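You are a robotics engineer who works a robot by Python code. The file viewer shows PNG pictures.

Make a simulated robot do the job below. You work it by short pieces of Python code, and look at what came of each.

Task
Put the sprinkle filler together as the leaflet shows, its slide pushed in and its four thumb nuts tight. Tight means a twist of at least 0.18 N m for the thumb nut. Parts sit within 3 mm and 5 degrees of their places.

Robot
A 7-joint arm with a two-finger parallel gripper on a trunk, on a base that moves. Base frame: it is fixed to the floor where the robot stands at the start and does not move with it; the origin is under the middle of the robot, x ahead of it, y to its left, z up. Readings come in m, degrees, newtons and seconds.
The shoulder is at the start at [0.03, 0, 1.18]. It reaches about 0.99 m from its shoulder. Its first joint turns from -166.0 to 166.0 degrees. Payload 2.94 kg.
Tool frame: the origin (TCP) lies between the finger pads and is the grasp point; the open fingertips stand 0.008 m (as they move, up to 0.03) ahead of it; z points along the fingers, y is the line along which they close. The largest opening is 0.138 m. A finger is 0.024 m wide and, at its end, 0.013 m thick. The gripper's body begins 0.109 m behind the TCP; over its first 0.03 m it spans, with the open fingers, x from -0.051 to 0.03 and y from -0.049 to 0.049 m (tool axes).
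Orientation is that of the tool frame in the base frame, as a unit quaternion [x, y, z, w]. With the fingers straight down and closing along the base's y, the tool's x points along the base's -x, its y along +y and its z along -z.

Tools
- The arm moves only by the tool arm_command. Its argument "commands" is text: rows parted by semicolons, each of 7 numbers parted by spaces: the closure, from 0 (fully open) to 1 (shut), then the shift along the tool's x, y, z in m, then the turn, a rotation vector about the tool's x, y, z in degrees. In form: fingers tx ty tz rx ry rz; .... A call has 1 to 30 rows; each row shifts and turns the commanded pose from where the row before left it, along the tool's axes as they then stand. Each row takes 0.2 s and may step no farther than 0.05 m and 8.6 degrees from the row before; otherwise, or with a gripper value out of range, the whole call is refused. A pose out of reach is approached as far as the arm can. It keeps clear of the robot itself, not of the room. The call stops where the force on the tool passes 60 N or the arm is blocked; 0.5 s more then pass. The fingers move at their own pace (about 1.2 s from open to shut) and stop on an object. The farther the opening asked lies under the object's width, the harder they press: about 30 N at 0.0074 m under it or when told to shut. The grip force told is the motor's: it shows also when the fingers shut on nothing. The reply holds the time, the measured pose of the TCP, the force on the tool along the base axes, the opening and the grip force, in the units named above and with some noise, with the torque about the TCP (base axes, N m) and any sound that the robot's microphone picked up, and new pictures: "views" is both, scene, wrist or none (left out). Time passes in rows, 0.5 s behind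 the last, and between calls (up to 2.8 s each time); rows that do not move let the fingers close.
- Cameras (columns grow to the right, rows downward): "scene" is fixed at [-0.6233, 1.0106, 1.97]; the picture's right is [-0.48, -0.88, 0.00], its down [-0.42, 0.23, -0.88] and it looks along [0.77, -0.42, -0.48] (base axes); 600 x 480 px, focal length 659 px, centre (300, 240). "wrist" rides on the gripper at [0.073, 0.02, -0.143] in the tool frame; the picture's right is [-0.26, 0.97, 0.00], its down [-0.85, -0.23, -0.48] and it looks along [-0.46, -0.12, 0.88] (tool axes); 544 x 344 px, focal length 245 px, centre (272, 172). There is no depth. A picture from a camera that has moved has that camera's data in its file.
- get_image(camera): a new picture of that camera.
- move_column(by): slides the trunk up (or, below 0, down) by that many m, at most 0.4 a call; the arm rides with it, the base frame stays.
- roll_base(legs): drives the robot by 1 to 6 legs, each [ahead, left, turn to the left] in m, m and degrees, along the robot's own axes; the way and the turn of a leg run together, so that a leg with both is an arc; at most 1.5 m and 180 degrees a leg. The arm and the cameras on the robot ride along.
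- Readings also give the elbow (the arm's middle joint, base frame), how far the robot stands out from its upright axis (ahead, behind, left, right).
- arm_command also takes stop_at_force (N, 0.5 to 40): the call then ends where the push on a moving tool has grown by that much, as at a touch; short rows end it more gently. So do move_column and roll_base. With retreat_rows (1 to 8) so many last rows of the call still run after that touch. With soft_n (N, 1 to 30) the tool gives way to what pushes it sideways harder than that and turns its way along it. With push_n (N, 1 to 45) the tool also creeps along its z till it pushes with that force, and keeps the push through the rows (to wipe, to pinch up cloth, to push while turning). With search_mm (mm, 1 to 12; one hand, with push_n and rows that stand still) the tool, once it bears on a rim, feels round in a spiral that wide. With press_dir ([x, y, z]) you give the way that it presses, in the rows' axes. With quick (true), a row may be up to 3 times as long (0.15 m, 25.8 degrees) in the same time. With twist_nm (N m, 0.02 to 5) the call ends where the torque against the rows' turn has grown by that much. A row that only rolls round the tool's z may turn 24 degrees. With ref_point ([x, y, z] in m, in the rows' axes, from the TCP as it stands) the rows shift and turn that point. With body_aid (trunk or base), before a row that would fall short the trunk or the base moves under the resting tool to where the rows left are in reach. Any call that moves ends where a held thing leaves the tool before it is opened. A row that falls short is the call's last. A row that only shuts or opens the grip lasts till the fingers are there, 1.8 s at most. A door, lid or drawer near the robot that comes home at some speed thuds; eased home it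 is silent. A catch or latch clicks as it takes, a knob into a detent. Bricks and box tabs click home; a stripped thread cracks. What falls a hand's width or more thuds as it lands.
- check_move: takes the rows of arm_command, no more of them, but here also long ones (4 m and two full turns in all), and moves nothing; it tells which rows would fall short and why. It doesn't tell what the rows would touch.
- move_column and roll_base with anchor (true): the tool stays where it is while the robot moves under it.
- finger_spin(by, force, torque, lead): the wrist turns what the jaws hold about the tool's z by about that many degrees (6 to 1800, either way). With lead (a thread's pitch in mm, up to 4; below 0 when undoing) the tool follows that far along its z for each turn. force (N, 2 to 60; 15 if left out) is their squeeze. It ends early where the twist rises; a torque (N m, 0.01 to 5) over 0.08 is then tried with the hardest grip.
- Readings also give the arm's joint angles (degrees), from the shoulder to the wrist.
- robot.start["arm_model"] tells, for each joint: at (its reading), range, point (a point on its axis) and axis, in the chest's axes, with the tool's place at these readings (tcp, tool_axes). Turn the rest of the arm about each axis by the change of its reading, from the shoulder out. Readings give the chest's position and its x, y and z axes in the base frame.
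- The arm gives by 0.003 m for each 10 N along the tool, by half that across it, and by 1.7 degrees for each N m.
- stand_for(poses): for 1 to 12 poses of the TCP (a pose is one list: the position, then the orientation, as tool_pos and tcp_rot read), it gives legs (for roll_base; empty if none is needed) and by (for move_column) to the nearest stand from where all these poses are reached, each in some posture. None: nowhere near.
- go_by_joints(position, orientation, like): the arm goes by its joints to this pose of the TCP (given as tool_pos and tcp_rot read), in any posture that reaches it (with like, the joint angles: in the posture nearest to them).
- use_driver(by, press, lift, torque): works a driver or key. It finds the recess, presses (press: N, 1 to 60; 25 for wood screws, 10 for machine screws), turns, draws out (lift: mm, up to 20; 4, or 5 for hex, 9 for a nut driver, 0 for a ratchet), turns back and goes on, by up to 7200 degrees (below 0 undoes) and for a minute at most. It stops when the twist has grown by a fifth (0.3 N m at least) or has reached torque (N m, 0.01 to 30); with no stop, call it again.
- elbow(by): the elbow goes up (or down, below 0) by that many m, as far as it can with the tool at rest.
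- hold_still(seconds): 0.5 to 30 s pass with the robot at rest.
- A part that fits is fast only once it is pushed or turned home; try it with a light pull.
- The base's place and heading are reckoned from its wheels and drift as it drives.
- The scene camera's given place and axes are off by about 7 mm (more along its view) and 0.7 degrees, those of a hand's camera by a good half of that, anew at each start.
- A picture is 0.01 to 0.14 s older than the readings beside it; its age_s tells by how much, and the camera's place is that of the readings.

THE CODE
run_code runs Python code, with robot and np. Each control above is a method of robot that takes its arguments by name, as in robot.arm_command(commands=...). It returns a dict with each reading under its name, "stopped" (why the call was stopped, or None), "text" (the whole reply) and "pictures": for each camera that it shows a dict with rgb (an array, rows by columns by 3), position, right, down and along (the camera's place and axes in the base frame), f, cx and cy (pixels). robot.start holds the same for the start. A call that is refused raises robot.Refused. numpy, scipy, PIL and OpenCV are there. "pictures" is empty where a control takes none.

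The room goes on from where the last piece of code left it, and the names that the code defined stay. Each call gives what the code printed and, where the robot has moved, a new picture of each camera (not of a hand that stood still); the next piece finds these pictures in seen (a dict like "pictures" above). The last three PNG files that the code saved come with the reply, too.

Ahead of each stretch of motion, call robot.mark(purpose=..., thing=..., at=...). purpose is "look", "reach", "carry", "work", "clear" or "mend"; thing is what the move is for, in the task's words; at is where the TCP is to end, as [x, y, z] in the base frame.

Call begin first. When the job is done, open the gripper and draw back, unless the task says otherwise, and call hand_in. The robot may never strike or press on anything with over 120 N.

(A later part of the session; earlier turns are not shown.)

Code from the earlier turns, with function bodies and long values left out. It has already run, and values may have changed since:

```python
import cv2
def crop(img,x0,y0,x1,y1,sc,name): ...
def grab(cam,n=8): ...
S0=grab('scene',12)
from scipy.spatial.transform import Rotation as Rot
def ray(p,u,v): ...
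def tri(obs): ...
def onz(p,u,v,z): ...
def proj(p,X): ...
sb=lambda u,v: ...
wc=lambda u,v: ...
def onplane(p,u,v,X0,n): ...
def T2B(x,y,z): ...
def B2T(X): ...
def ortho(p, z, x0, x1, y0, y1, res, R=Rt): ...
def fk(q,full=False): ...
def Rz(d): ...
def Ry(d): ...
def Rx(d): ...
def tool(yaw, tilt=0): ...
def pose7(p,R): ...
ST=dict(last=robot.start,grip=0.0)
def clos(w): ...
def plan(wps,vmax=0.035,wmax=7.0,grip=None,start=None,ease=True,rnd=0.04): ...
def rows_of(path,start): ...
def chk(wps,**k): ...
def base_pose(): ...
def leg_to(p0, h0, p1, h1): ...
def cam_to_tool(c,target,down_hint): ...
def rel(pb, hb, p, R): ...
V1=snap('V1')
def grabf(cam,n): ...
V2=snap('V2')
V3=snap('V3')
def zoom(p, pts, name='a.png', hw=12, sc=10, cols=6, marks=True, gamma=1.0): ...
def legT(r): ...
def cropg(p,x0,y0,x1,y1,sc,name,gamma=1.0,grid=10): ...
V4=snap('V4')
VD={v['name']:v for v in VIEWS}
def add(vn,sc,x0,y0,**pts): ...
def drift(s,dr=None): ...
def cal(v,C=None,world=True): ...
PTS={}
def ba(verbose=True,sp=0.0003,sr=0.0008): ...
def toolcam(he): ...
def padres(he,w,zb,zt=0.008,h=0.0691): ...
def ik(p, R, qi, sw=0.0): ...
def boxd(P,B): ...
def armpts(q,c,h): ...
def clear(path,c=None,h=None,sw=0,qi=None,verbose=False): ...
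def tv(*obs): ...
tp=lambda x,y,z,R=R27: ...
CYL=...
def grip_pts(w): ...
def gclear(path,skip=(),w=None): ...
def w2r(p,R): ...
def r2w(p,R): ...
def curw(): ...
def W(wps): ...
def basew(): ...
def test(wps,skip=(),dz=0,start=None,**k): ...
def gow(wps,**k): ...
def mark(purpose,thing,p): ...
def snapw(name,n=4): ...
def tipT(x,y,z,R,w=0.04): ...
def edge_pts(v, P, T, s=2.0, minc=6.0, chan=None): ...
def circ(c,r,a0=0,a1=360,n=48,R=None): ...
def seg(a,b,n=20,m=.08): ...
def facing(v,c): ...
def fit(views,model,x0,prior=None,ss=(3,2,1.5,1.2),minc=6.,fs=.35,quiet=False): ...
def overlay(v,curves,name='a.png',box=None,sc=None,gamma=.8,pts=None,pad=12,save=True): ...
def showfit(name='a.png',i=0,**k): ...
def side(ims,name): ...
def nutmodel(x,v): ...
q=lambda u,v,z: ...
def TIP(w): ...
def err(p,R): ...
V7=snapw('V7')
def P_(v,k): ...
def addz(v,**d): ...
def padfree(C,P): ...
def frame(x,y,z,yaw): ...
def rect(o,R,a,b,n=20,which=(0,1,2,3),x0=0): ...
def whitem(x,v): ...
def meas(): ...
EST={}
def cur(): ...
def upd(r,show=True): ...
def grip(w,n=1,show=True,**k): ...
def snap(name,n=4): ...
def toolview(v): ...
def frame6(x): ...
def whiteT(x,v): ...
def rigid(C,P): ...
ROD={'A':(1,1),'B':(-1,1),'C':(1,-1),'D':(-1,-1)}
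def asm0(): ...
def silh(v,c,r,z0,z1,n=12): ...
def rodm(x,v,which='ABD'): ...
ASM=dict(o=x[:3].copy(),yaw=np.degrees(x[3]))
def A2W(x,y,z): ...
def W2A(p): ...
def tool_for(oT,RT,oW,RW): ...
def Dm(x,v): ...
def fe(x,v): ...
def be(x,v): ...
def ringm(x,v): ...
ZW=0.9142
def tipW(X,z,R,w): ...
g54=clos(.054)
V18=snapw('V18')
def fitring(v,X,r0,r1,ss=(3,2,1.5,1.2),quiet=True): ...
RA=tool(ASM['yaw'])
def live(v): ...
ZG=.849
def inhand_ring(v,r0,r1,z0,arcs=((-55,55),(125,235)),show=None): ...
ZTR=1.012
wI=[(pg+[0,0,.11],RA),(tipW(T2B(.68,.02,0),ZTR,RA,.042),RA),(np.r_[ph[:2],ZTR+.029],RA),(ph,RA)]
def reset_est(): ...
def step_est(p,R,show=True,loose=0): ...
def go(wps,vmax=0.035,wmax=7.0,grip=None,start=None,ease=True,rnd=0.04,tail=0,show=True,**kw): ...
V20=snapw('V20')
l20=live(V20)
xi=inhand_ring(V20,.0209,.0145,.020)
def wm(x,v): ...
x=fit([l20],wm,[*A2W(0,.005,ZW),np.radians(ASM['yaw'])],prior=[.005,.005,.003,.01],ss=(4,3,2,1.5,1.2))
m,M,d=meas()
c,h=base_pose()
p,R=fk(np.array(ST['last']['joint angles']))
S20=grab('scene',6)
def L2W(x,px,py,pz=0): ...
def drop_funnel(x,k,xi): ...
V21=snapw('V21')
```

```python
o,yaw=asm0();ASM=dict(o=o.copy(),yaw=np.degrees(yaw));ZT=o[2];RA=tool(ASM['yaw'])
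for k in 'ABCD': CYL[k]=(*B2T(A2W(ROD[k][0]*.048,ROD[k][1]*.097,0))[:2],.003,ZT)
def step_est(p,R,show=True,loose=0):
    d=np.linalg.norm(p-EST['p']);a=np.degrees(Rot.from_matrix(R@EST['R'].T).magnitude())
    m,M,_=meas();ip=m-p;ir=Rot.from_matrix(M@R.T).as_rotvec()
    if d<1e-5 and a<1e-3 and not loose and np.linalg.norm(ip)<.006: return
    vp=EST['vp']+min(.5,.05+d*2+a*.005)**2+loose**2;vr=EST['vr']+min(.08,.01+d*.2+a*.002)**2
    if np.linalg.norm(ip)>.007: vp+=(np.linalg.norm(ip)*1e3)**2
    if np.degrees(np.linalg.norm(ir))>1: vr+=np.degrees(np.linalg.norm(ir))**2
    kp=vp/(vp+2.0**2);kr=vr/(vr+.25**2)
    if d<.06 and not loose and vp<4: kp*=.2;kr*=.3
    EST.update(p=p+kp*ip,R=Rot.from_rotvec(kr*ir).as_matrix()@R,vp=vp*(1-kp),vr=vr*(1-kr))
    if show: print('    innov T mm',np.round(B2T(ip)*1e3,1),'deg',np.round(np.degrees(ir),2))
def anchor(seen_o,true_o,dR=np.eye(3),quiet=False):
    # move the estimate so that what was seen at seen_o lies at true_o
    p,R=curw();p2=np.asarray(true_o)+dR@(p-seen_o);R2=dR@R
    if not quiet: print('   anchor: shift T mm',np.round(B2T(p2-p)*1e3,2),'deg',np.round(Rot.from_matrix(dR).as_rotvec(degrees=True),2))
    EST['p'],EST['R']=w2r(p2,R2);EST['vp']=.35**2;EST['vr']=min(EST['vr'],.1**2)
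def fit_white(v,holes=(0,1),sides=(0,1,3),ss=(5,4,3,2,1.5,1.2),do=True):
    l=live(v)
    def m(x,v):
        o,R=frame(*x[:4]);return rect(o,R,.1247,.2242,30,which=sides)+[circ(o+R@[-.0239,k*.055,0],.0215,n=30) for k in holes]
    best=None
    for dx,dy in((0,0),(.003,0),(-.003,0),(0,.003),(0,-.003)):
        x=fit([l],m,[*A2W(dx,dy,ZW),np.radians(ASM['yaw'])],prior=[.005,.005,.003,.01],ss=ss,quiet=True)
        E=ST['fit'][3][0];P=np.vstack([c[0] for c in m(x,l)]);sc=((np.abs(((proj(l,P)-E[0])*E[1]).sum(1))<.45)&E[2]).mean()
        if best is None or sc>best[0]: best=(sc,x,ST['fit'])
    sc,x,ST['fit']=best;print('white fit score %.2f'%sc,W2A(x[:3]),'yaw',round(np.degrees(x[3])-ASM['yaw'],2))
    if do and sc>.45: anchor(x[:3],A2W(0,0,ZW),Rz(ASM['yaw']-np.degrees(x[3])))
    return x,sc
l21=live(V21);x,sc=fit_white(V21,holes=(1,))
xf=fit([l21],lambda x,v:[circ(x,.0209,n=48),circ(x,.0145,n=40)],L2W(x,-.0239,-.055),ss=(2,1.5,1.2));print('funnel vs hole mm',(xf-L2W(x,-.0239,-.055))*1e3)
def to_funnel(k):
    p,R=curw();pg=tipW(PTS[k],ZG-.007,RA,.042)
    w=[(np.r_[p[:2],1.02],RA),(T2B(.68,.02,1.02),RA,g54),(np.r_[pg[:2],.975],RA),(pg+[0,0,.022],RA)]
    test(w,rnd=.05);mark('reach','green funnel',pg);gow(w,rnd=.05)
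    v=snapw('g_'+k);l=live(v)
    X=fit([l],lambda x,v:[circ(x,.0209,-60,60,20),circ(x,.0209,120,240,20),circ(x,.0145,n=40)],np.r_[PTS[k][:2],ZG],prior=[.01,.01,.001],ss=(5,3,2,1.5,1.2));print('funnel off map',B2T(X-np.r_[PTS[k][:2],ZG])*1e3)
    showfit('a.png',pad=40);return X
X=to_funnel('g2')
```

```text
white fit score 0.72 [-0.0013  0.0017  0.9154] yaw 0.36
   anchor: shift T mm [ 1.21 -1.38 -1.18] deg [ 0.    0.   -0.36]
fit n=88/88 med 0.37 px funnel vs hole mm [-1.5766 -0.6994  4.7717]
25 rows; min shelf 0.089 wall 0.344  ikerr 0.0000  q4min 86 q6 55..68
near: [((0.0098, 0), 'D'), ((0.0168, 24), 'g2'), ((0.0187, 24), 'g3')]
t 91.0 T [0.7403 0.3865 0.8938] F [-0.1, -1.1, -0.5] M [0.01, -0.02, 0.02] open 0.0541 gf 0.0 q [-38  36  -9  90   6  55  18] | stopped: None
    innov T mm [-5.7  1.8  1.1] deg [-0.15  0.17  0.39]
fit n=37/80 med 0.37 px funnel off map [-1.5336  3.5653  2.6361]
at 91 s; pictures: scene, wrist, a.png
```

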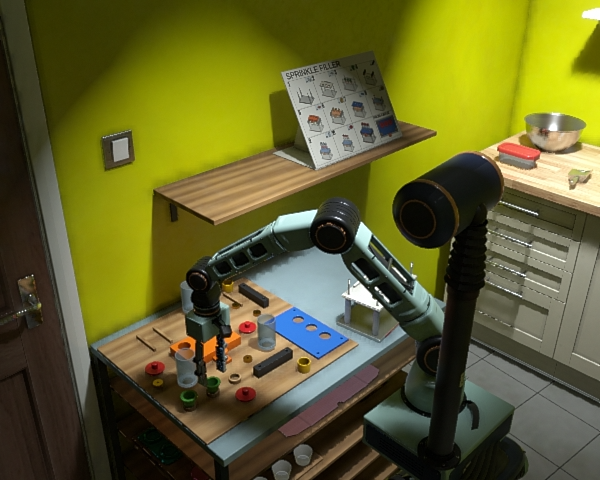

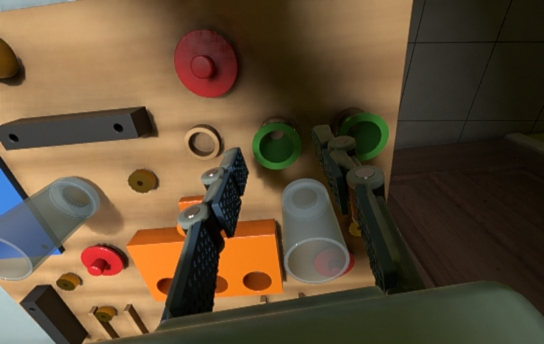

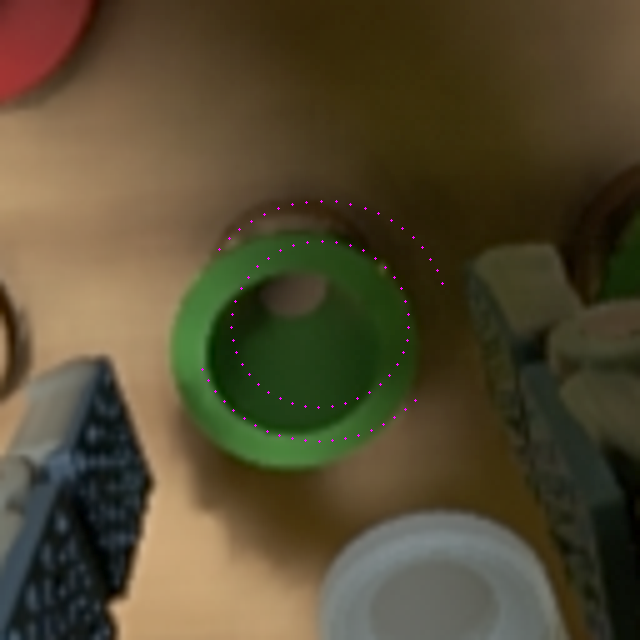

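```python
def coarse(v,model,x0,rng=.009,st=.00075,idx=(0,1),sat=25.):
    img=cv2.GaussianBlur(v['rgb'].astype(np.float32),(0,0),.6);gx=cv2.Sobel(img,cv2.CV_32F,1,0,ksize=3)/8;gy=cv2.Sobel(img,cv2.CV_32F,0,1,ksize=3)/8
    L=model(np.array(x0,float),v);P=np.vstack([l[0] for l in L]);T=np.vstack([l[1] for l in L])
    t=proj(v,P+T*1e-4)-proj(v,P);t/=np.linalg.norm(t,axis=1)[:,None];n=np.c_[t[:,1],-t[:,0]]
    g=np.arange(-rng,rng+1e-9,st);D=np.array([(a,b,0) for a in g for b in g])
    uv=(proj(v,P[None]+D[:,None])-.5).astype(np.float32)
    G=cv2.remap(gx,uv[...,0],uv[...,1],cv2.INTER_LINEAR)*n[None,:,0:1]+cv2.remap(gy,uv[...,0],uv[...,1],cv2.INTER_LINEAR)*n[None,:,1:2]
    s=np.tanh(np.linalg.norm(G,axis=2)/sat).mean(1);k=np.argmax(s);x=np.array(x0,float);x[idx[0]]+=D[k,0];x[idx[1]]+=D[k,1];return x
def score():
    views,m,x,E=ST['fit'];l=views[0];E=E[0];P=np.vstack([c[0] for c in m(x,l)]);return float(((np.abs(((proj(l,P)-E[0])*E[1]).sum(1))<.5)&E[2]).mean())
def find(v,model,x0,prior,rng=.009,ss=(2.5,2,1.5,1.2),minc=5.,sat=25.):
    x=coarse(v,model,x0,rng,sat=sat);x=fit([v],model,x,prior=prior,ss=ss,quiet=True,minc=minc);return x,score()
def anchor(seen_o,true_o,quiet=False):
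    p,R=curw();d=np.asarray(true_o)-seen_o
    if not quiet: print('   anchor: shift T mm',np.round(B2T(d)*1e3,2))
    EST['p']=w2r(p+d,R)[0];EST['vp']=.35**2
def fit_white(v,holes=(0,1),sides=(0,1,3),do=True):
    l=live(v)
    def m(x,v):
        o,R=frame(*x[:4]);return rect(o,R,.1247,.2242,30,which=sides)+[circ(o+R@[-.0239,k*.055,0],.0215,n=30) for k in holes]
    x,sc=find(l,m,[*A2W(0,0,ZW),np.radians(ASM['yaw'])],[.005,.005,.003,.01])
    print('white fit score %.2f'%sc,W2A(x[:3]),'yaw',round(np.degrees(x[3])-ASM['yaw'],2));return x,sc
# undo the yaw correction in the estimate
m,M,_=meas();print(np.degrees(Rot.from_matrix(M@EST['R'].T).as_rotvec()))
EST['R']=Rz(.31)@EST['R'];EST['p']=.5*(m+EST['p'])
v=snapw('g_g2');l=live(v)
funm=lambda x,v:[circ(x,.0209,n=48),circ(x,.0145,n=40)]
X,sc=find(l,funm,np.r_[PTS['g2'][:2],ZG],[.01,.01,.001]);print(sc,B2T(X-np.r_[PTS['g2'][:2],ZG])*1e3);showfit('a.png',pad=40)
```

```text
[-0.1264  0.1424  0.3327]
0.8522727272727273 [ 1.303  -0.6404  1.1942]
at 91 s; pictures: a.png
```

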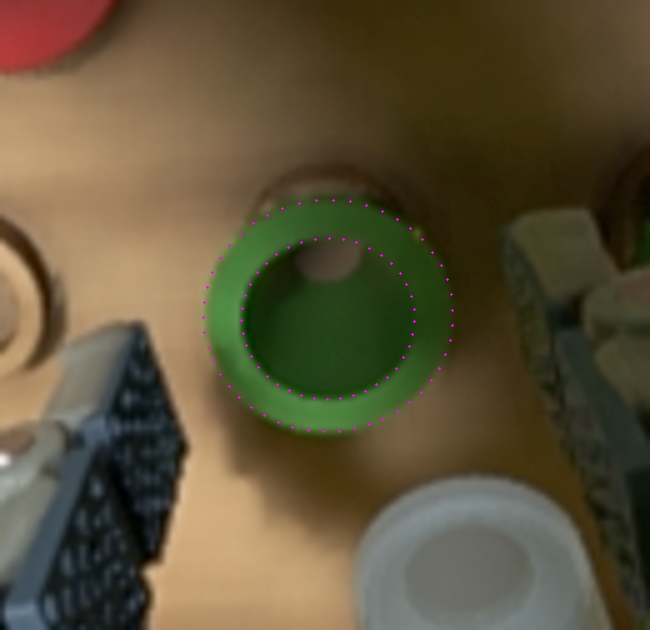

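```python
def pick_funnel(X,k,hole):
    p,R=curw();pg=tipW(X,X[2]-.007,RA,.042)
    gow([(np.r_[pg[:2],p[2]-.008],RA,g54),(pg,RA,g54)],vmax=.015,rnd=.004);grip(.037,2)
    assert abs(ST['last']['opening']-.0416)<.002
    del CYL[k]
    ph=tipW(A2W(-.024,hole*.055,0),ZW+.045,RA,.042)
    w=[(pg+[0,0,.11],RA),(tipW(T2B(.68,.04,0),ZTR,RA,.042),RA),(np.r_[ph[:2],ZTR+.029],RA),(ph,RA)]
    test(w);mark('carry','green funnel',ph-[0,0,.044]);gow(w)
    v=snapw('h_'+k);xi=inhand_ring(v,.0209,.0145,.0215)
    x,sc=fit_white(v,holes=[h for h in(-1,0,1) if h>hole] or [0],sides=(0,1,3));showfit('a.png',box=(0,0,544,344),sc=3);return x,sc,xi
x,sc,xi=pick_funnel(X,'g2',0)
```

```text
t 92.0 T [0.7442 0.3842 0.873 ] F [0.1, 0.1, 0.5] M [0.01, -0.01, 0.0] open 0.0541 gf 0.0 q [-37  38  -8  90   7  52  17] | stopped: None
    innov T mm [-2.8  1.2  0.7] deg [-0.1   0.15  0.43]
t 93.2 T [0.7442 0.3841 0.873 ] F [0.04, -0.06, -0.1] M [-0.02, 0.01, -0.01] open 0.0417 gf 15.0 q [-37  38  -9  90   7  52  18] | stopped: None
24 rows; min shelf 0.087 wall 0.343  ikerr 0.0000  q4min 86 q6 54..69
near: [((0.0204, 0), 'g3')]
t 98.4 T [ 0.6557 -0.1932  0.9882] F [0.0, 1.0, 0.6] M [0.0, -0.02, -0.03] open 0.0417 gf 14.8 q [ 12  22 -33  99  13  63 -58] | stopped: None
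    innov T mm [-1.4  0.8 -0.3] deg [-0.04  0.09 -0.02]
fit n=94/96 med 0.22 px in hand mm [-0.2778  0.0506 21.3081] tilt [0.8903 0.3563]
white fit score 0.82 [0.0008 0.0004 0.9154] yaw 0.32
at 98 s; pictures: scene, wrist, a.png
```

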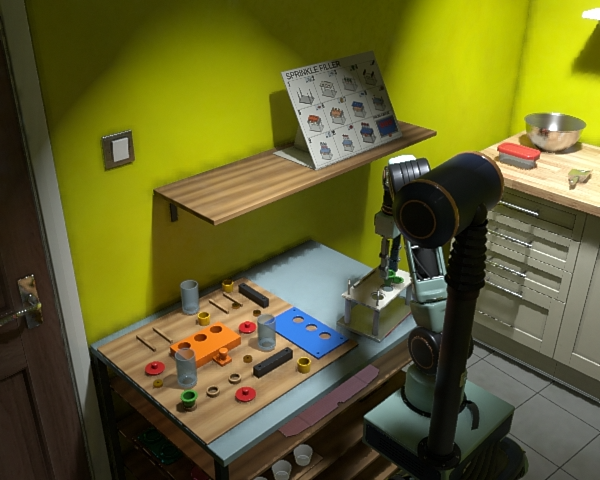

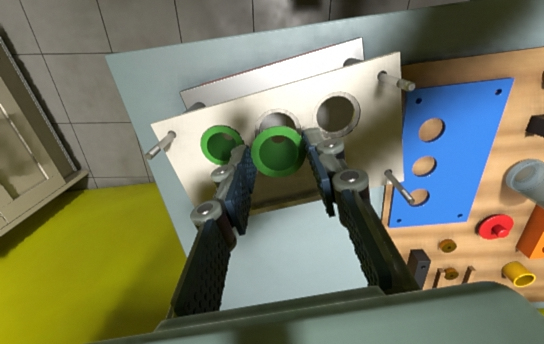

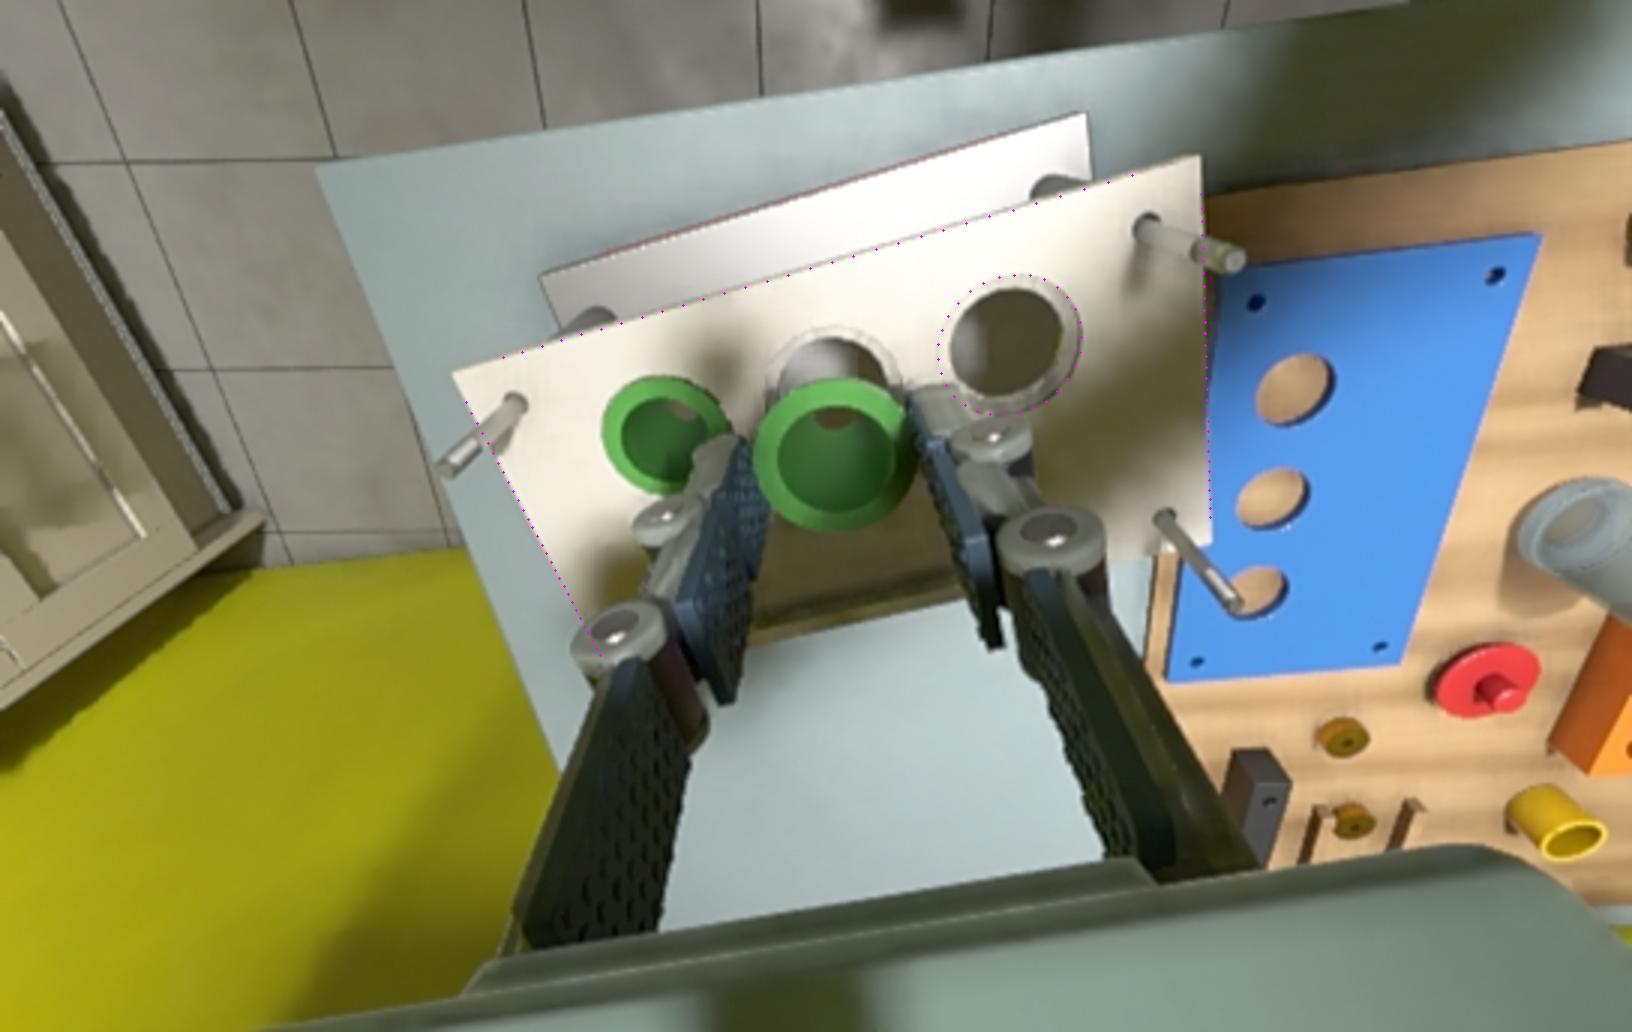

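```python
def drop_funnel(x,k,xi):
    Xh=L2W(x,-.0239,k*.055);p,R=curw()
    pt=tipW(Xh-RA@np.r_[xi[:2],0],Xh[2]+.0012,RA,.042)
    r=gow([(np.r_[pt[:2],p[2]-.012],RA),(pt+[0,0,.005],RA)],vmax=.015,rnd=.005)
    r=gow([(pt,RA)],vmax=.005,ease=False,stop_at_force=4)
    mark('clear','green funnel',pt+[0,0,.07]);grip(.05);return pt
def to_funnel(k):
    p,R=curw();pg=tipW(PTS[k],ZG-.007,RA,.042)
    w=[(np.r_[p[:2],1.025],RA),(T2B(.68,.04,1.02),RA,g54),(np.r_[pg[:2],.975],RA),(pg+[0,0,.022],RA)]
    test(w,rnd=.04);mark('reach','green funnel',pg);gow(w,rnd=.04)
    v=snapw('g_'+k);l=live(v)
    X,sc=find(l,funm,np.r_[PTS[k][:2],ZG],[.01,.01,.0005]);print(sc,'funnel off map',B2T(X-np.r_[PTS[k][:2],ZG])*1e3)
    showfit('b.png',pad=40);return X,sc
drop_funnel(x,0,xi)
v=snapw('f2');crop(v['rgb'],120,40,440,260,3,'a.png')
X,sc=to_funnel('g3')
```

```text
t 99.9 T [ 0.6575 -0.193   0.9502] F [-0.3, 0.3, -0.4] M [0.0, 0.01, 0.0] open 0.0417 gf 14.3 q [ 13  25 -32 102  15  58 -59] | stopped: None
    innov T mm [-1.5  1.1  0.1] deg [-0.06  0.13 -0.18]
t 100.6 T [ 0.6565 -0.192   0.9456] F [-0.3, -1.3, 0.1] M [-0.03, -0.02, 0.02] open 0.0417 gf 14.5 q [ 13  25 -32 102  15  57 -59] | stopped: None
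    innov T mm [-1.5  1.5 -0.5] deg [-0.    0.13 -0.05]
t 101.2 T [ 0.6567 -0.1918  0.9456] F [-0.16, -0.21, 0.33] M [0.02, 0.02, -0.03] open 0.0497 gf 0.0 q [ 13  25 -32 102  15  57 -59] | stopped: None
26 rows; min shelf 0.096 wall 0.344  ikerr 0.0000  q4min 76 q6 57..68
near: [((0.0169, 25), 'g3')]
t 106.9 T [0.7418 0.4563 0.8914] F [0.5, 0.6, -0.6] M [0.03, 0.01, 0.02] open 0.0536 gf 0.0 q [-44  42 -10  80   8  59  24] | stopped: None
    innov T mm [-3.5  0.1 -0.9] deg [ 0.15 -0.18 -0.08]
0.8636363636363636 funnel off map [ 1.8018 -0.1166  2.3799]
at 107 s; pictures: scene, wrist, a.png, b.png
```

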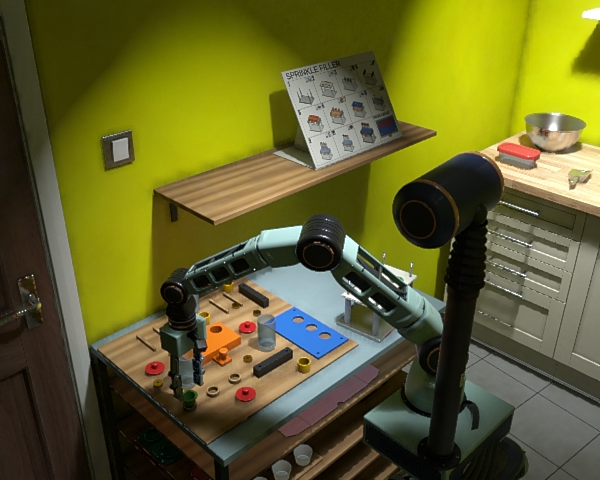

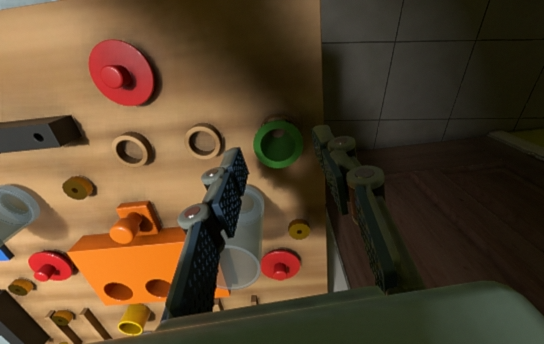

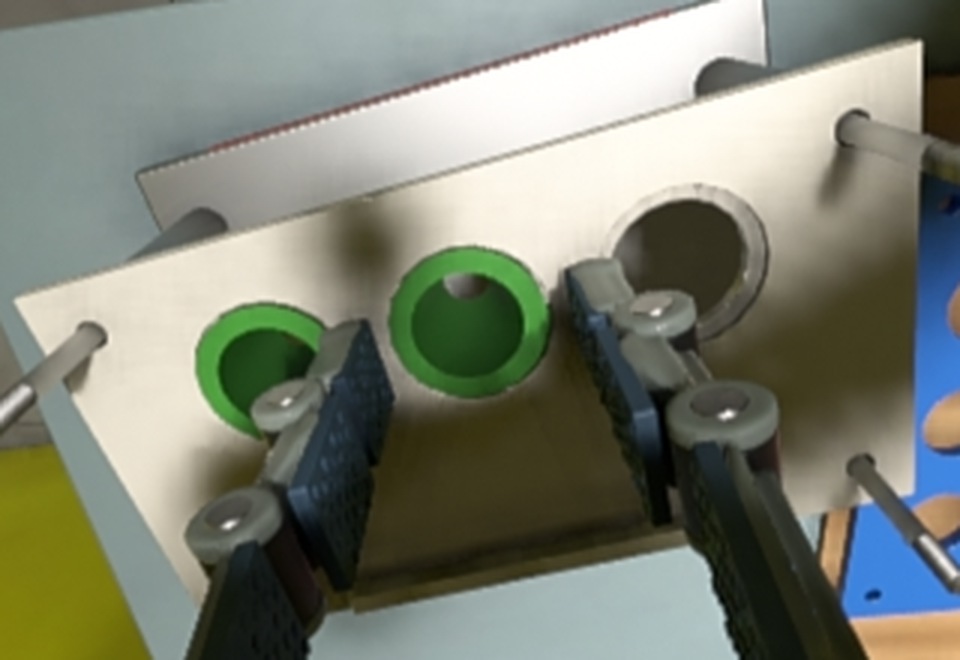

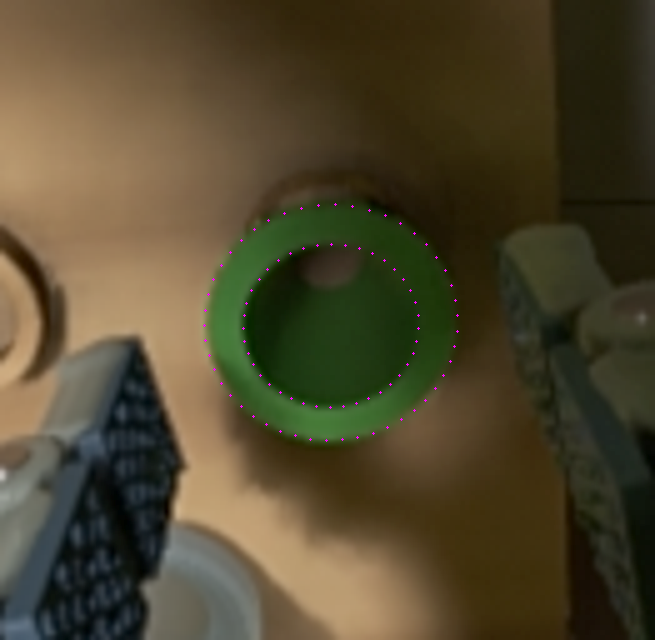

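```python
x,sc,xi=pick_funnel(X,'g3',1)
```

```text
t 107.9 T [0.7436 0.457  0.8731] F [-0.7, -0.1, -0.5] M [0.02, 0.0, 0.0] open 0.0536 gf 0.0 q [-44  44 -10  80   8  57  23] | stopped: None
    innov T mm [-1.8  0.5 -0.5] deg [ 0.15 -0.18 -0.12]
t 108.7 T [0.7459 0.4573 0.8743] F [0.12, -0.81, 1.39] M [-0.07, -0.08, 0.01] open 0.0369 gf 1.0 q [-44  44 -10  79   8  58  24] | stopped: None
Traceback (most recent call last):
  File "code65", line 2, in <module>
    x,sc,xi=pick_funnel(X,'g3',1)
            ~~~~~~~~~~~^^^^^^^^^^
  File "code63", line 5, in pick_funnel
    assert abs(ST['last']['opening']-.0416)<.002
           ^^^^^^^^^^^^^^^^^^^^^^^^^^^^^^^^^^^^^
AssertionError
at 109 s; pictures: scene, wrist
```

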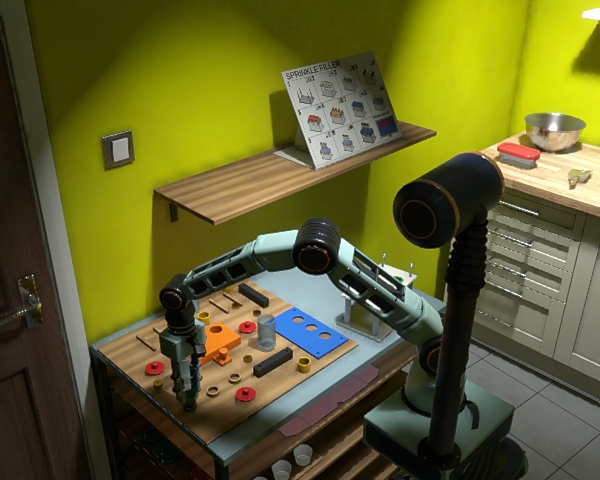

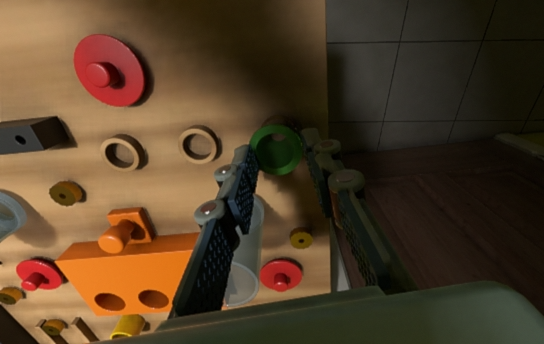

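```python
v=snapw('miss',8);xi=inhand_ring(v,.0209,.0145,.026)
im1=showfit(save=False,pad=30,gamma=.5)
xi2=inhand_ring(VD['h_g2'],.0209,.0145,.021);im2=showfit(save=False,pad=30,gamma=.7);side([im1,im2],'a.png')
S=grab('scene',6);cropg(S,165,365,215,425,14,'b.png',.7)
```

```text
fit n=92/96 med 0.23 px in hand mm [ 0.8128 -2.2848 24.0498] tilt [-3.8566 -0.4662]
fit n=94/96 med 0.22 px in hand mm [-0.2064  0.0707 21.1257] tilt [0.8309 0.504 ]
at 109 s; pictures: a.png, b.png
```

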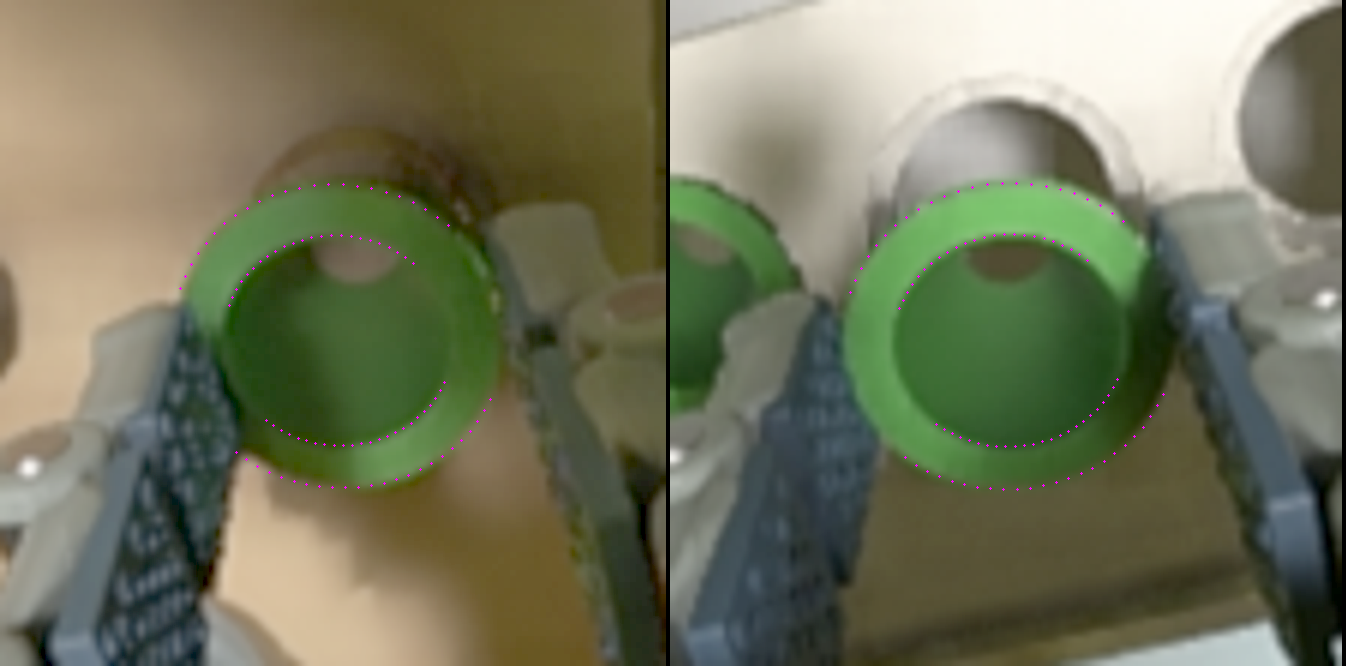

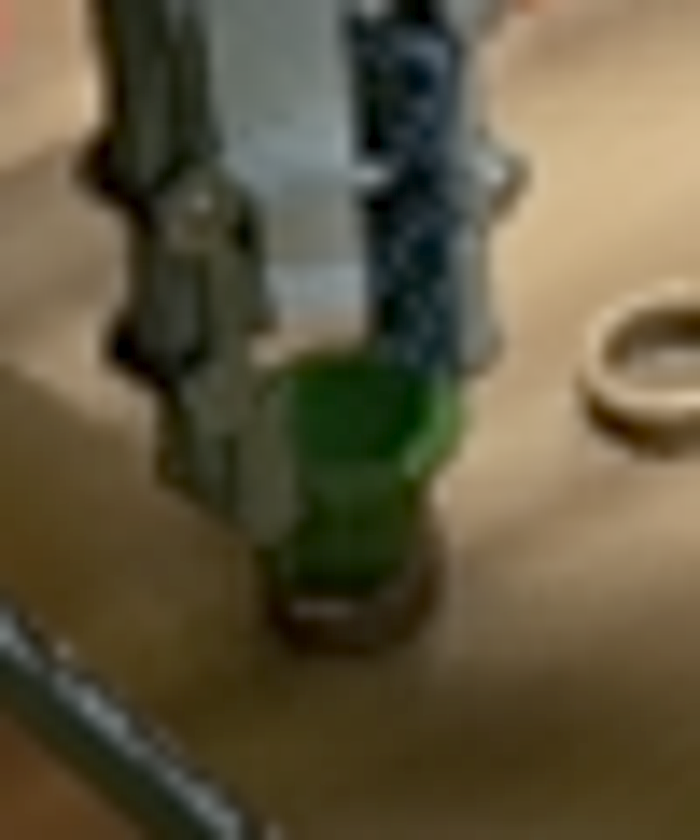

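```python
p,R=curw();mark('mend','green funnel',p-[0,0,.005])
gow([(p+[0,0,.0015],R,g54)],ease=False,tail=2)
v=snapw('miss2',6);xi=inhand_ring(v,.0209,.0145,.026,arcs=((-85,85),(95,265)),show='a.png')
```

```text
t 109.4 T [0.7456 0.4577 0.874 ] F [0.07, -0.18, -0.26] M [-0.02, 0.03, 0.0] open 0.0542 gf 0.1 q [-44  44 -10  80   8  57  24] | stopped: None
    innov T mm [-2.3  0.9 -0.6] deg [ 0.04 -0.15 -0.08]
fit n=87/96 med 0.20 px in hand mm [ 1.0814  0.1406 24.1773] tilt [ 2.5821 -1.0129]
at 110 s; pictures: scene, wrist, a.png
```

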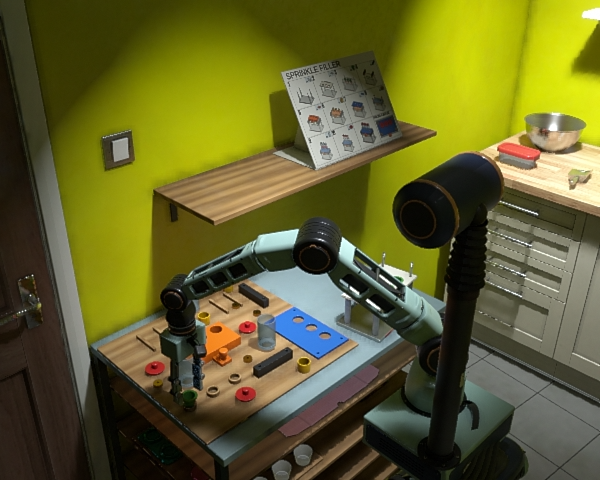

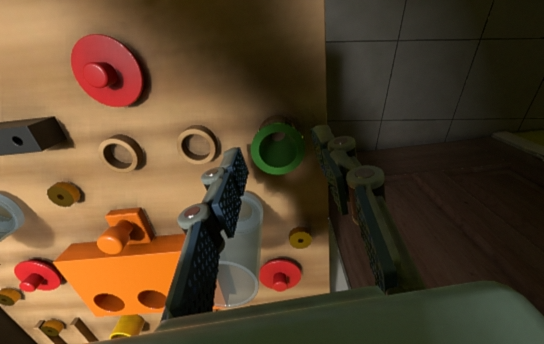

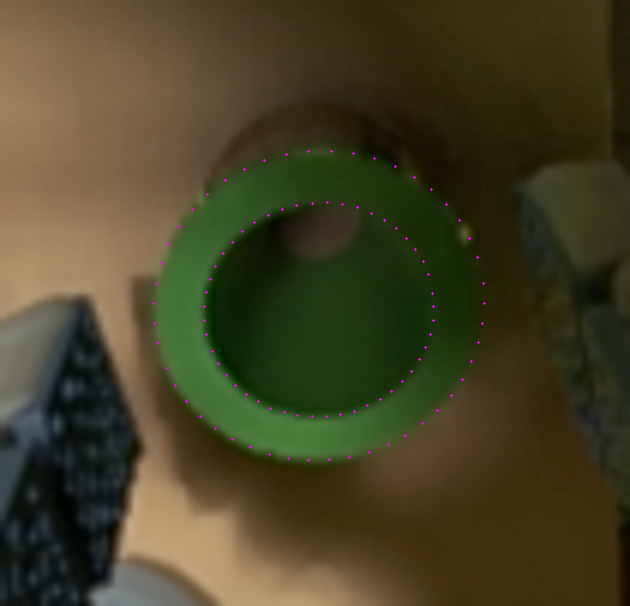

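```python
p,R=curw();pg=p-[0,0,.0065]
gow([(pg,RA,g54)],vmax=.01,ease=False);grip(.037,2)
assert abs(ST['last']['opening']-.0416)<.002
del CYL['g3']
ph=tipW(A2W(-.024,.055,0),ZW+.045,RA,.042)
w=[(pg+[0,0,.12],RA),(tipW(T2B(.69,.06,0),ZTR,RA,.042),RA),(np.r_[ph[:2],ZTR+.032],RA),(ph,RA)]
test(w);mark('carry','green funnel',ph-[0,0,.044]);gow(w)
v=snapw('h_g3');xi=inhand_ring(v,.0209,.0145,.020)
x,sc=fit_white(v,holes=[-1],sides=(0,1,3));showfit('a.png',box=(0,0,544,344),sc=3)
```

```text
t 110.1 T [0.7449 0.4576 0.8674] F [-0.4, 0.3, 0.1] M [0.01, -0.01, -0.02] open 0.0542 gf 0.1 q [-44  44 -10  80   8  56  23] | stopped: None
    innov T mm [-2.2  1.2 -0.7] deg [ 0.1  -0.1  -0.11]
t 111.1 T [0.7449 0.4575 0.8676] F [-0.18, -0.17, 0.1] M [-0.03, 0.03, 0.0] open 0.0413 gf 14.7 q [-44  44 -10  80   8  56  23] | stopped: None
25 rows; min shelf 0.091 wall 0.342  ikerr 0.0000  q4min 74 q6 58..70
near: [((0.0129, 24), 'B')]
t 116.5 T [ 0.6482 -0.1395  0.9886] F [-0.2, -0.9, -0.1] M [-0.01, 0.02, -0.01] open 0.0413 gf 14.7 q [  4  16 -34 107  10  60 -51] | stopped: None
    innov T mm [-0.7 -0.5  1.3] deg [-0.17  0.01 -0.01]
fit n=95/96 med 0.23 px in hand mm [ 1.1974  0.0705 16.8064] tilt [0.5847 0.5504]
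white fit score 0.88 [0.0001 0.0007 0.9137] yaw 0.14
at 116 s; pictures: scene, wrist, a.png
```

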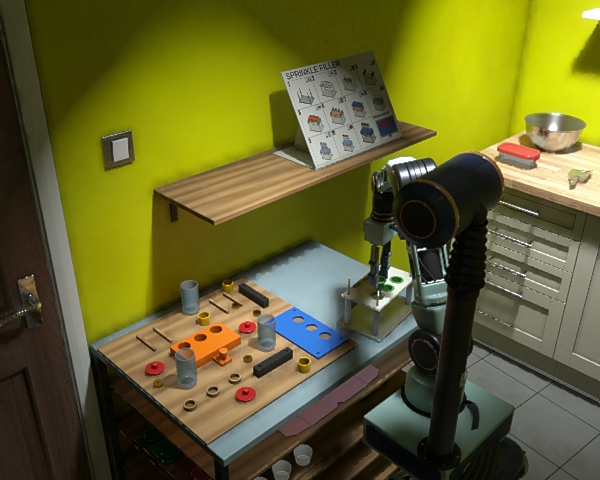

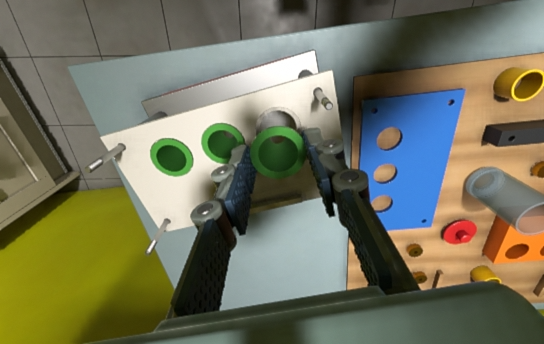

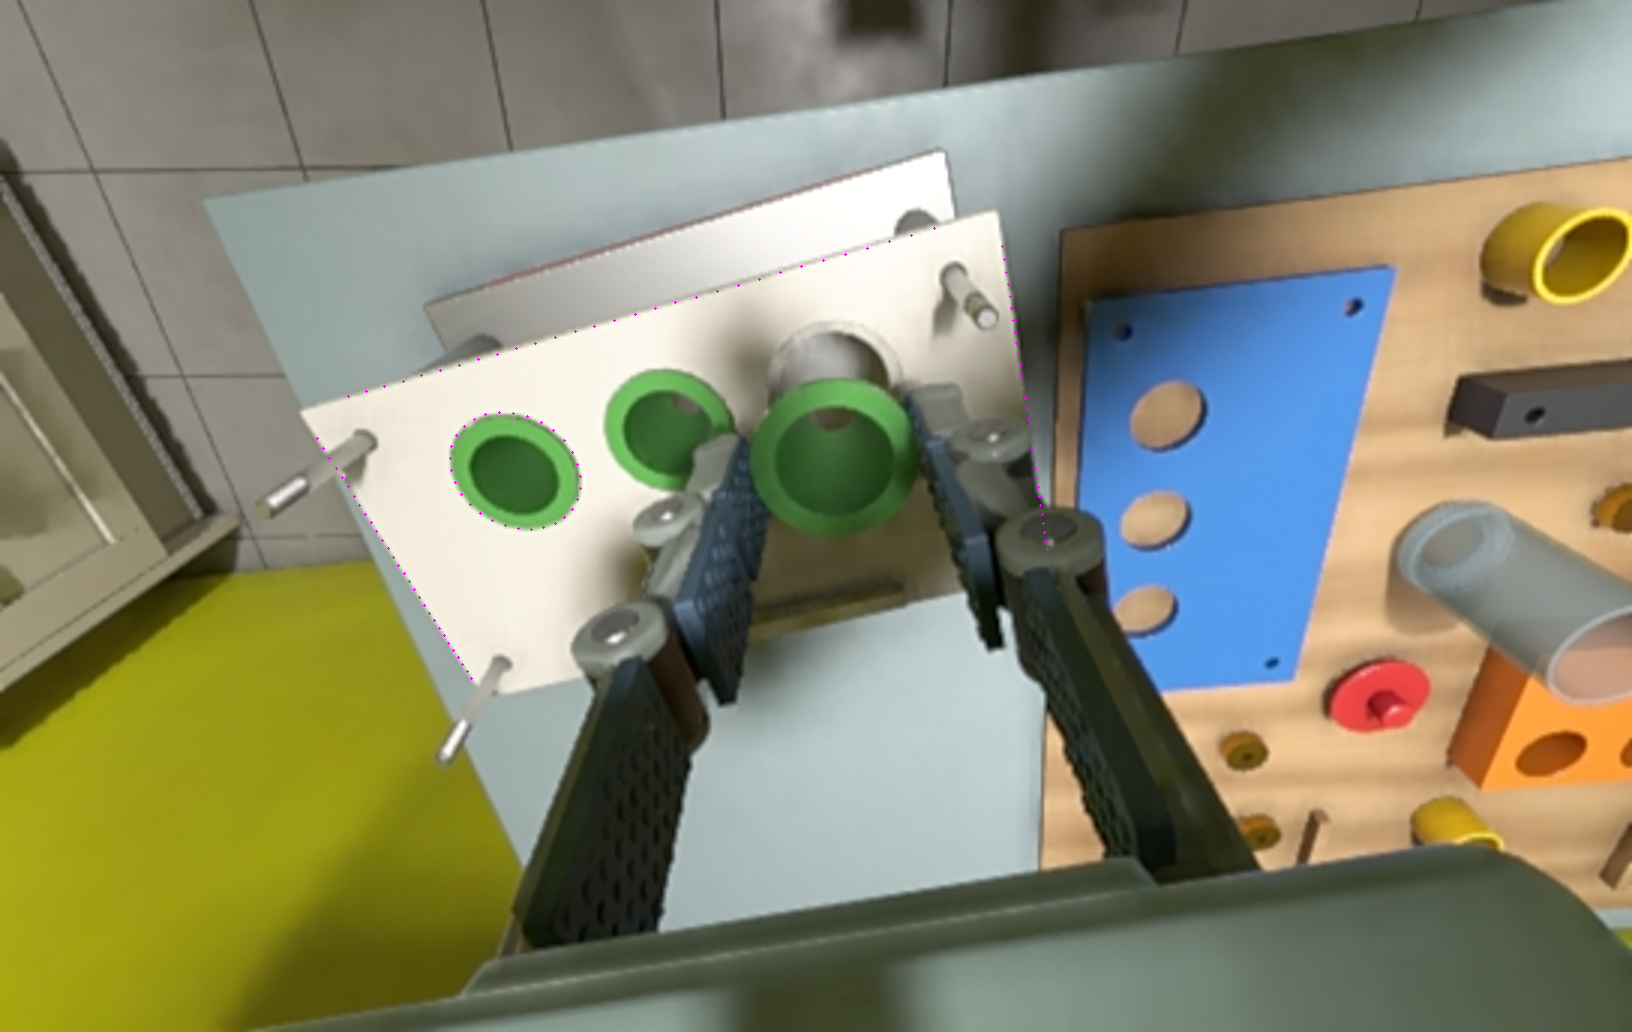

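```python
xi[0]*=.5
drop_funnel(x,1,xi)
v=snapw('f3');crop(v['rgb'],60,40,400,260,3,'a.png')
def railm(x,v,R=None):
    o,R=frame(*x[:4]);return rect(o,R,x[4],x[5],20)+[circ(o+R@[s*.048,0,0],x[6],n=16) for s in(-1,1)]
def rail0(a,b): d=PTS[b]-PTS[a];return [*(PTS[a]+PTS[b])/2,np.arctan2(d[1],d[0]),.124,.022,.0038]
xr=fit([cal(V18),cal(V3),cal(V1)],railm,rail0('r1a','r1b'),ss=(2.5,2,1.5,1.2));print(B2T(xr[:3]),np.degrees(xr[3])-15.8,xr[4:]);RL1=xr.copy();showfit('b.png')
xr=fit([cal(V18),cal(V2),cal(V4),cal(V7)],railm,rail0('r2a','r2b'),prior=[.01,.01,.003,.1,.001,.001,.001],ss=(2.5,2,1.5,1.2));print(B2T(xr[:3]),np.degrees(xr[3])-15.8,xr[4:]);RL2=xr.copy()
```

```text
t 117.7 T [ 0.6493 -0.1399  0.9498] F [0.3, 0.8, -0.6] M [0.01, 0.0, -0.01] open 0.0413 gf 14.6 q [  6  20 -33 110  13  54 -53] | stopped: None
    innov T mm [0.  0.9 1.1] deg [-0.04  0.06  0.08]
t 118.5 T [ 0.6499 -0.1406  0.9454] F [-0.1, 0.3, 0.2] M [0.01, 0.02, 0.01] open 0.0413 gf 14.8 q [  6  20 -33 110  13  54 -53] | stopped: None
    innov T mm [ 0.9 -0.9  2.2] deg [-0.1   0.01 -0.08]
t 119.0 T [ 0.6488 -0.1391  0.9445] F [-0.12, 0.37, -0.17] M [-0.01, 0.04, -0.02] open 0.0495 gf 0.1 q [  6  20 -33 110  13  54 -53] | stopped: None
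fit n=327/336 med 0.12 px [0.7158 0.2018 0.8387] 88.98998075676583 [0.1246 0.022  0.0036]
fit n=407/448 med 0.18 px [0.9973 0.0248 0.8381] -1.8642274375758525 [0.1251 0.0217 0.0032]
at 119 s; pictures: scene, wrist, a.png, b.png
```

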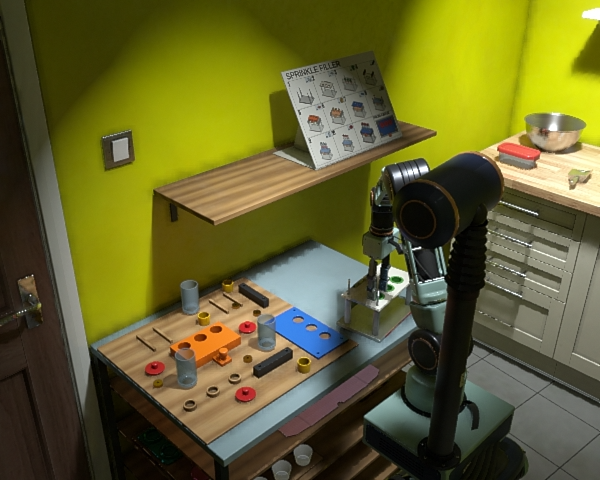

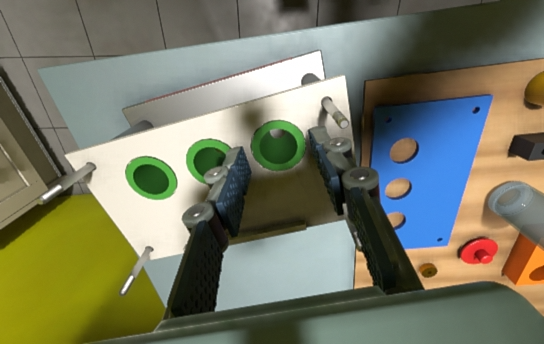

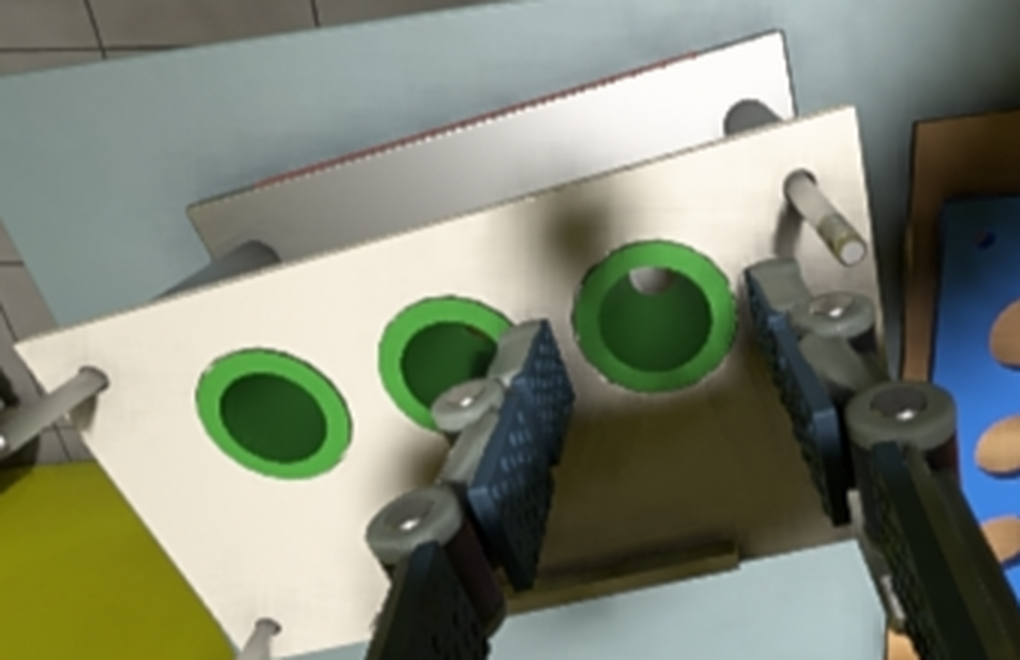

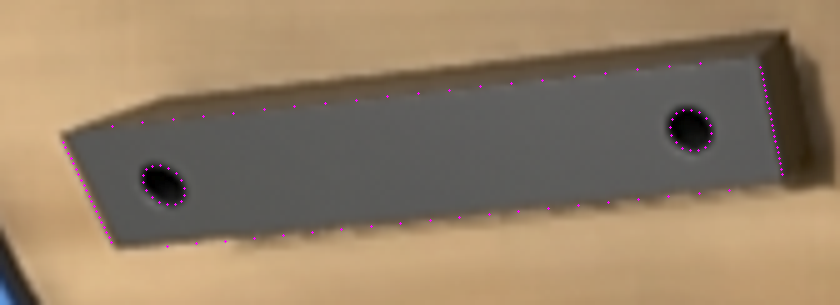

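```python
R1=tool(np.degrees(RL1[3]));g40=clos(.04);p,R=curw()
pg=tipW(RL1,.820,R1,.022)
w=[(np.r_[p[:2],1.02],RA),(T2B(.69,.05,1.01),tool(ASM['yaw']+45),g40),(np.r_[pg[:2],.96],R1),(pg+[0,0,.032],R1)]
test(w);mark('reach','black rail 1',pg);gow(w)
v=snapw('r1');l=live(v)
xr,sc=find(l,railm,RL1,[.01,.01,.002,.05,.0002,.0002,.0003]);print(sc,B2T(xr[:3]-RL1[:3])*1e3,np.degrees(xr[3]-RL1[3]));showfit('a.png',pad=40)
```

```text
18 rows; min shelf 0.106 wall 0.378  ikerr 0.0000  q4min 105 q6 44..63
near: [((0.0093, 0), 'B'), ((0.0149, 17), 'r1'), ((0.0224, 17), 't2')]
t 123.0 T [0.7164 0.2032 0.8811] F [-0.3, 0.2, 0.2] M [0.01, 0.0, 0.03] open 0.0397 gf 0.1 q [-19  25  -7 111   5  44 -81] | stopped: None
    innov T mm [-2.4  0.1  0.7] deg [-0.11  0.37  0.23]
0.9017857142857143 [-0.3533  1.5762 -0.1865] -0.1641499691911629
at 123 s; pictures: scene, wrist, a.png
```

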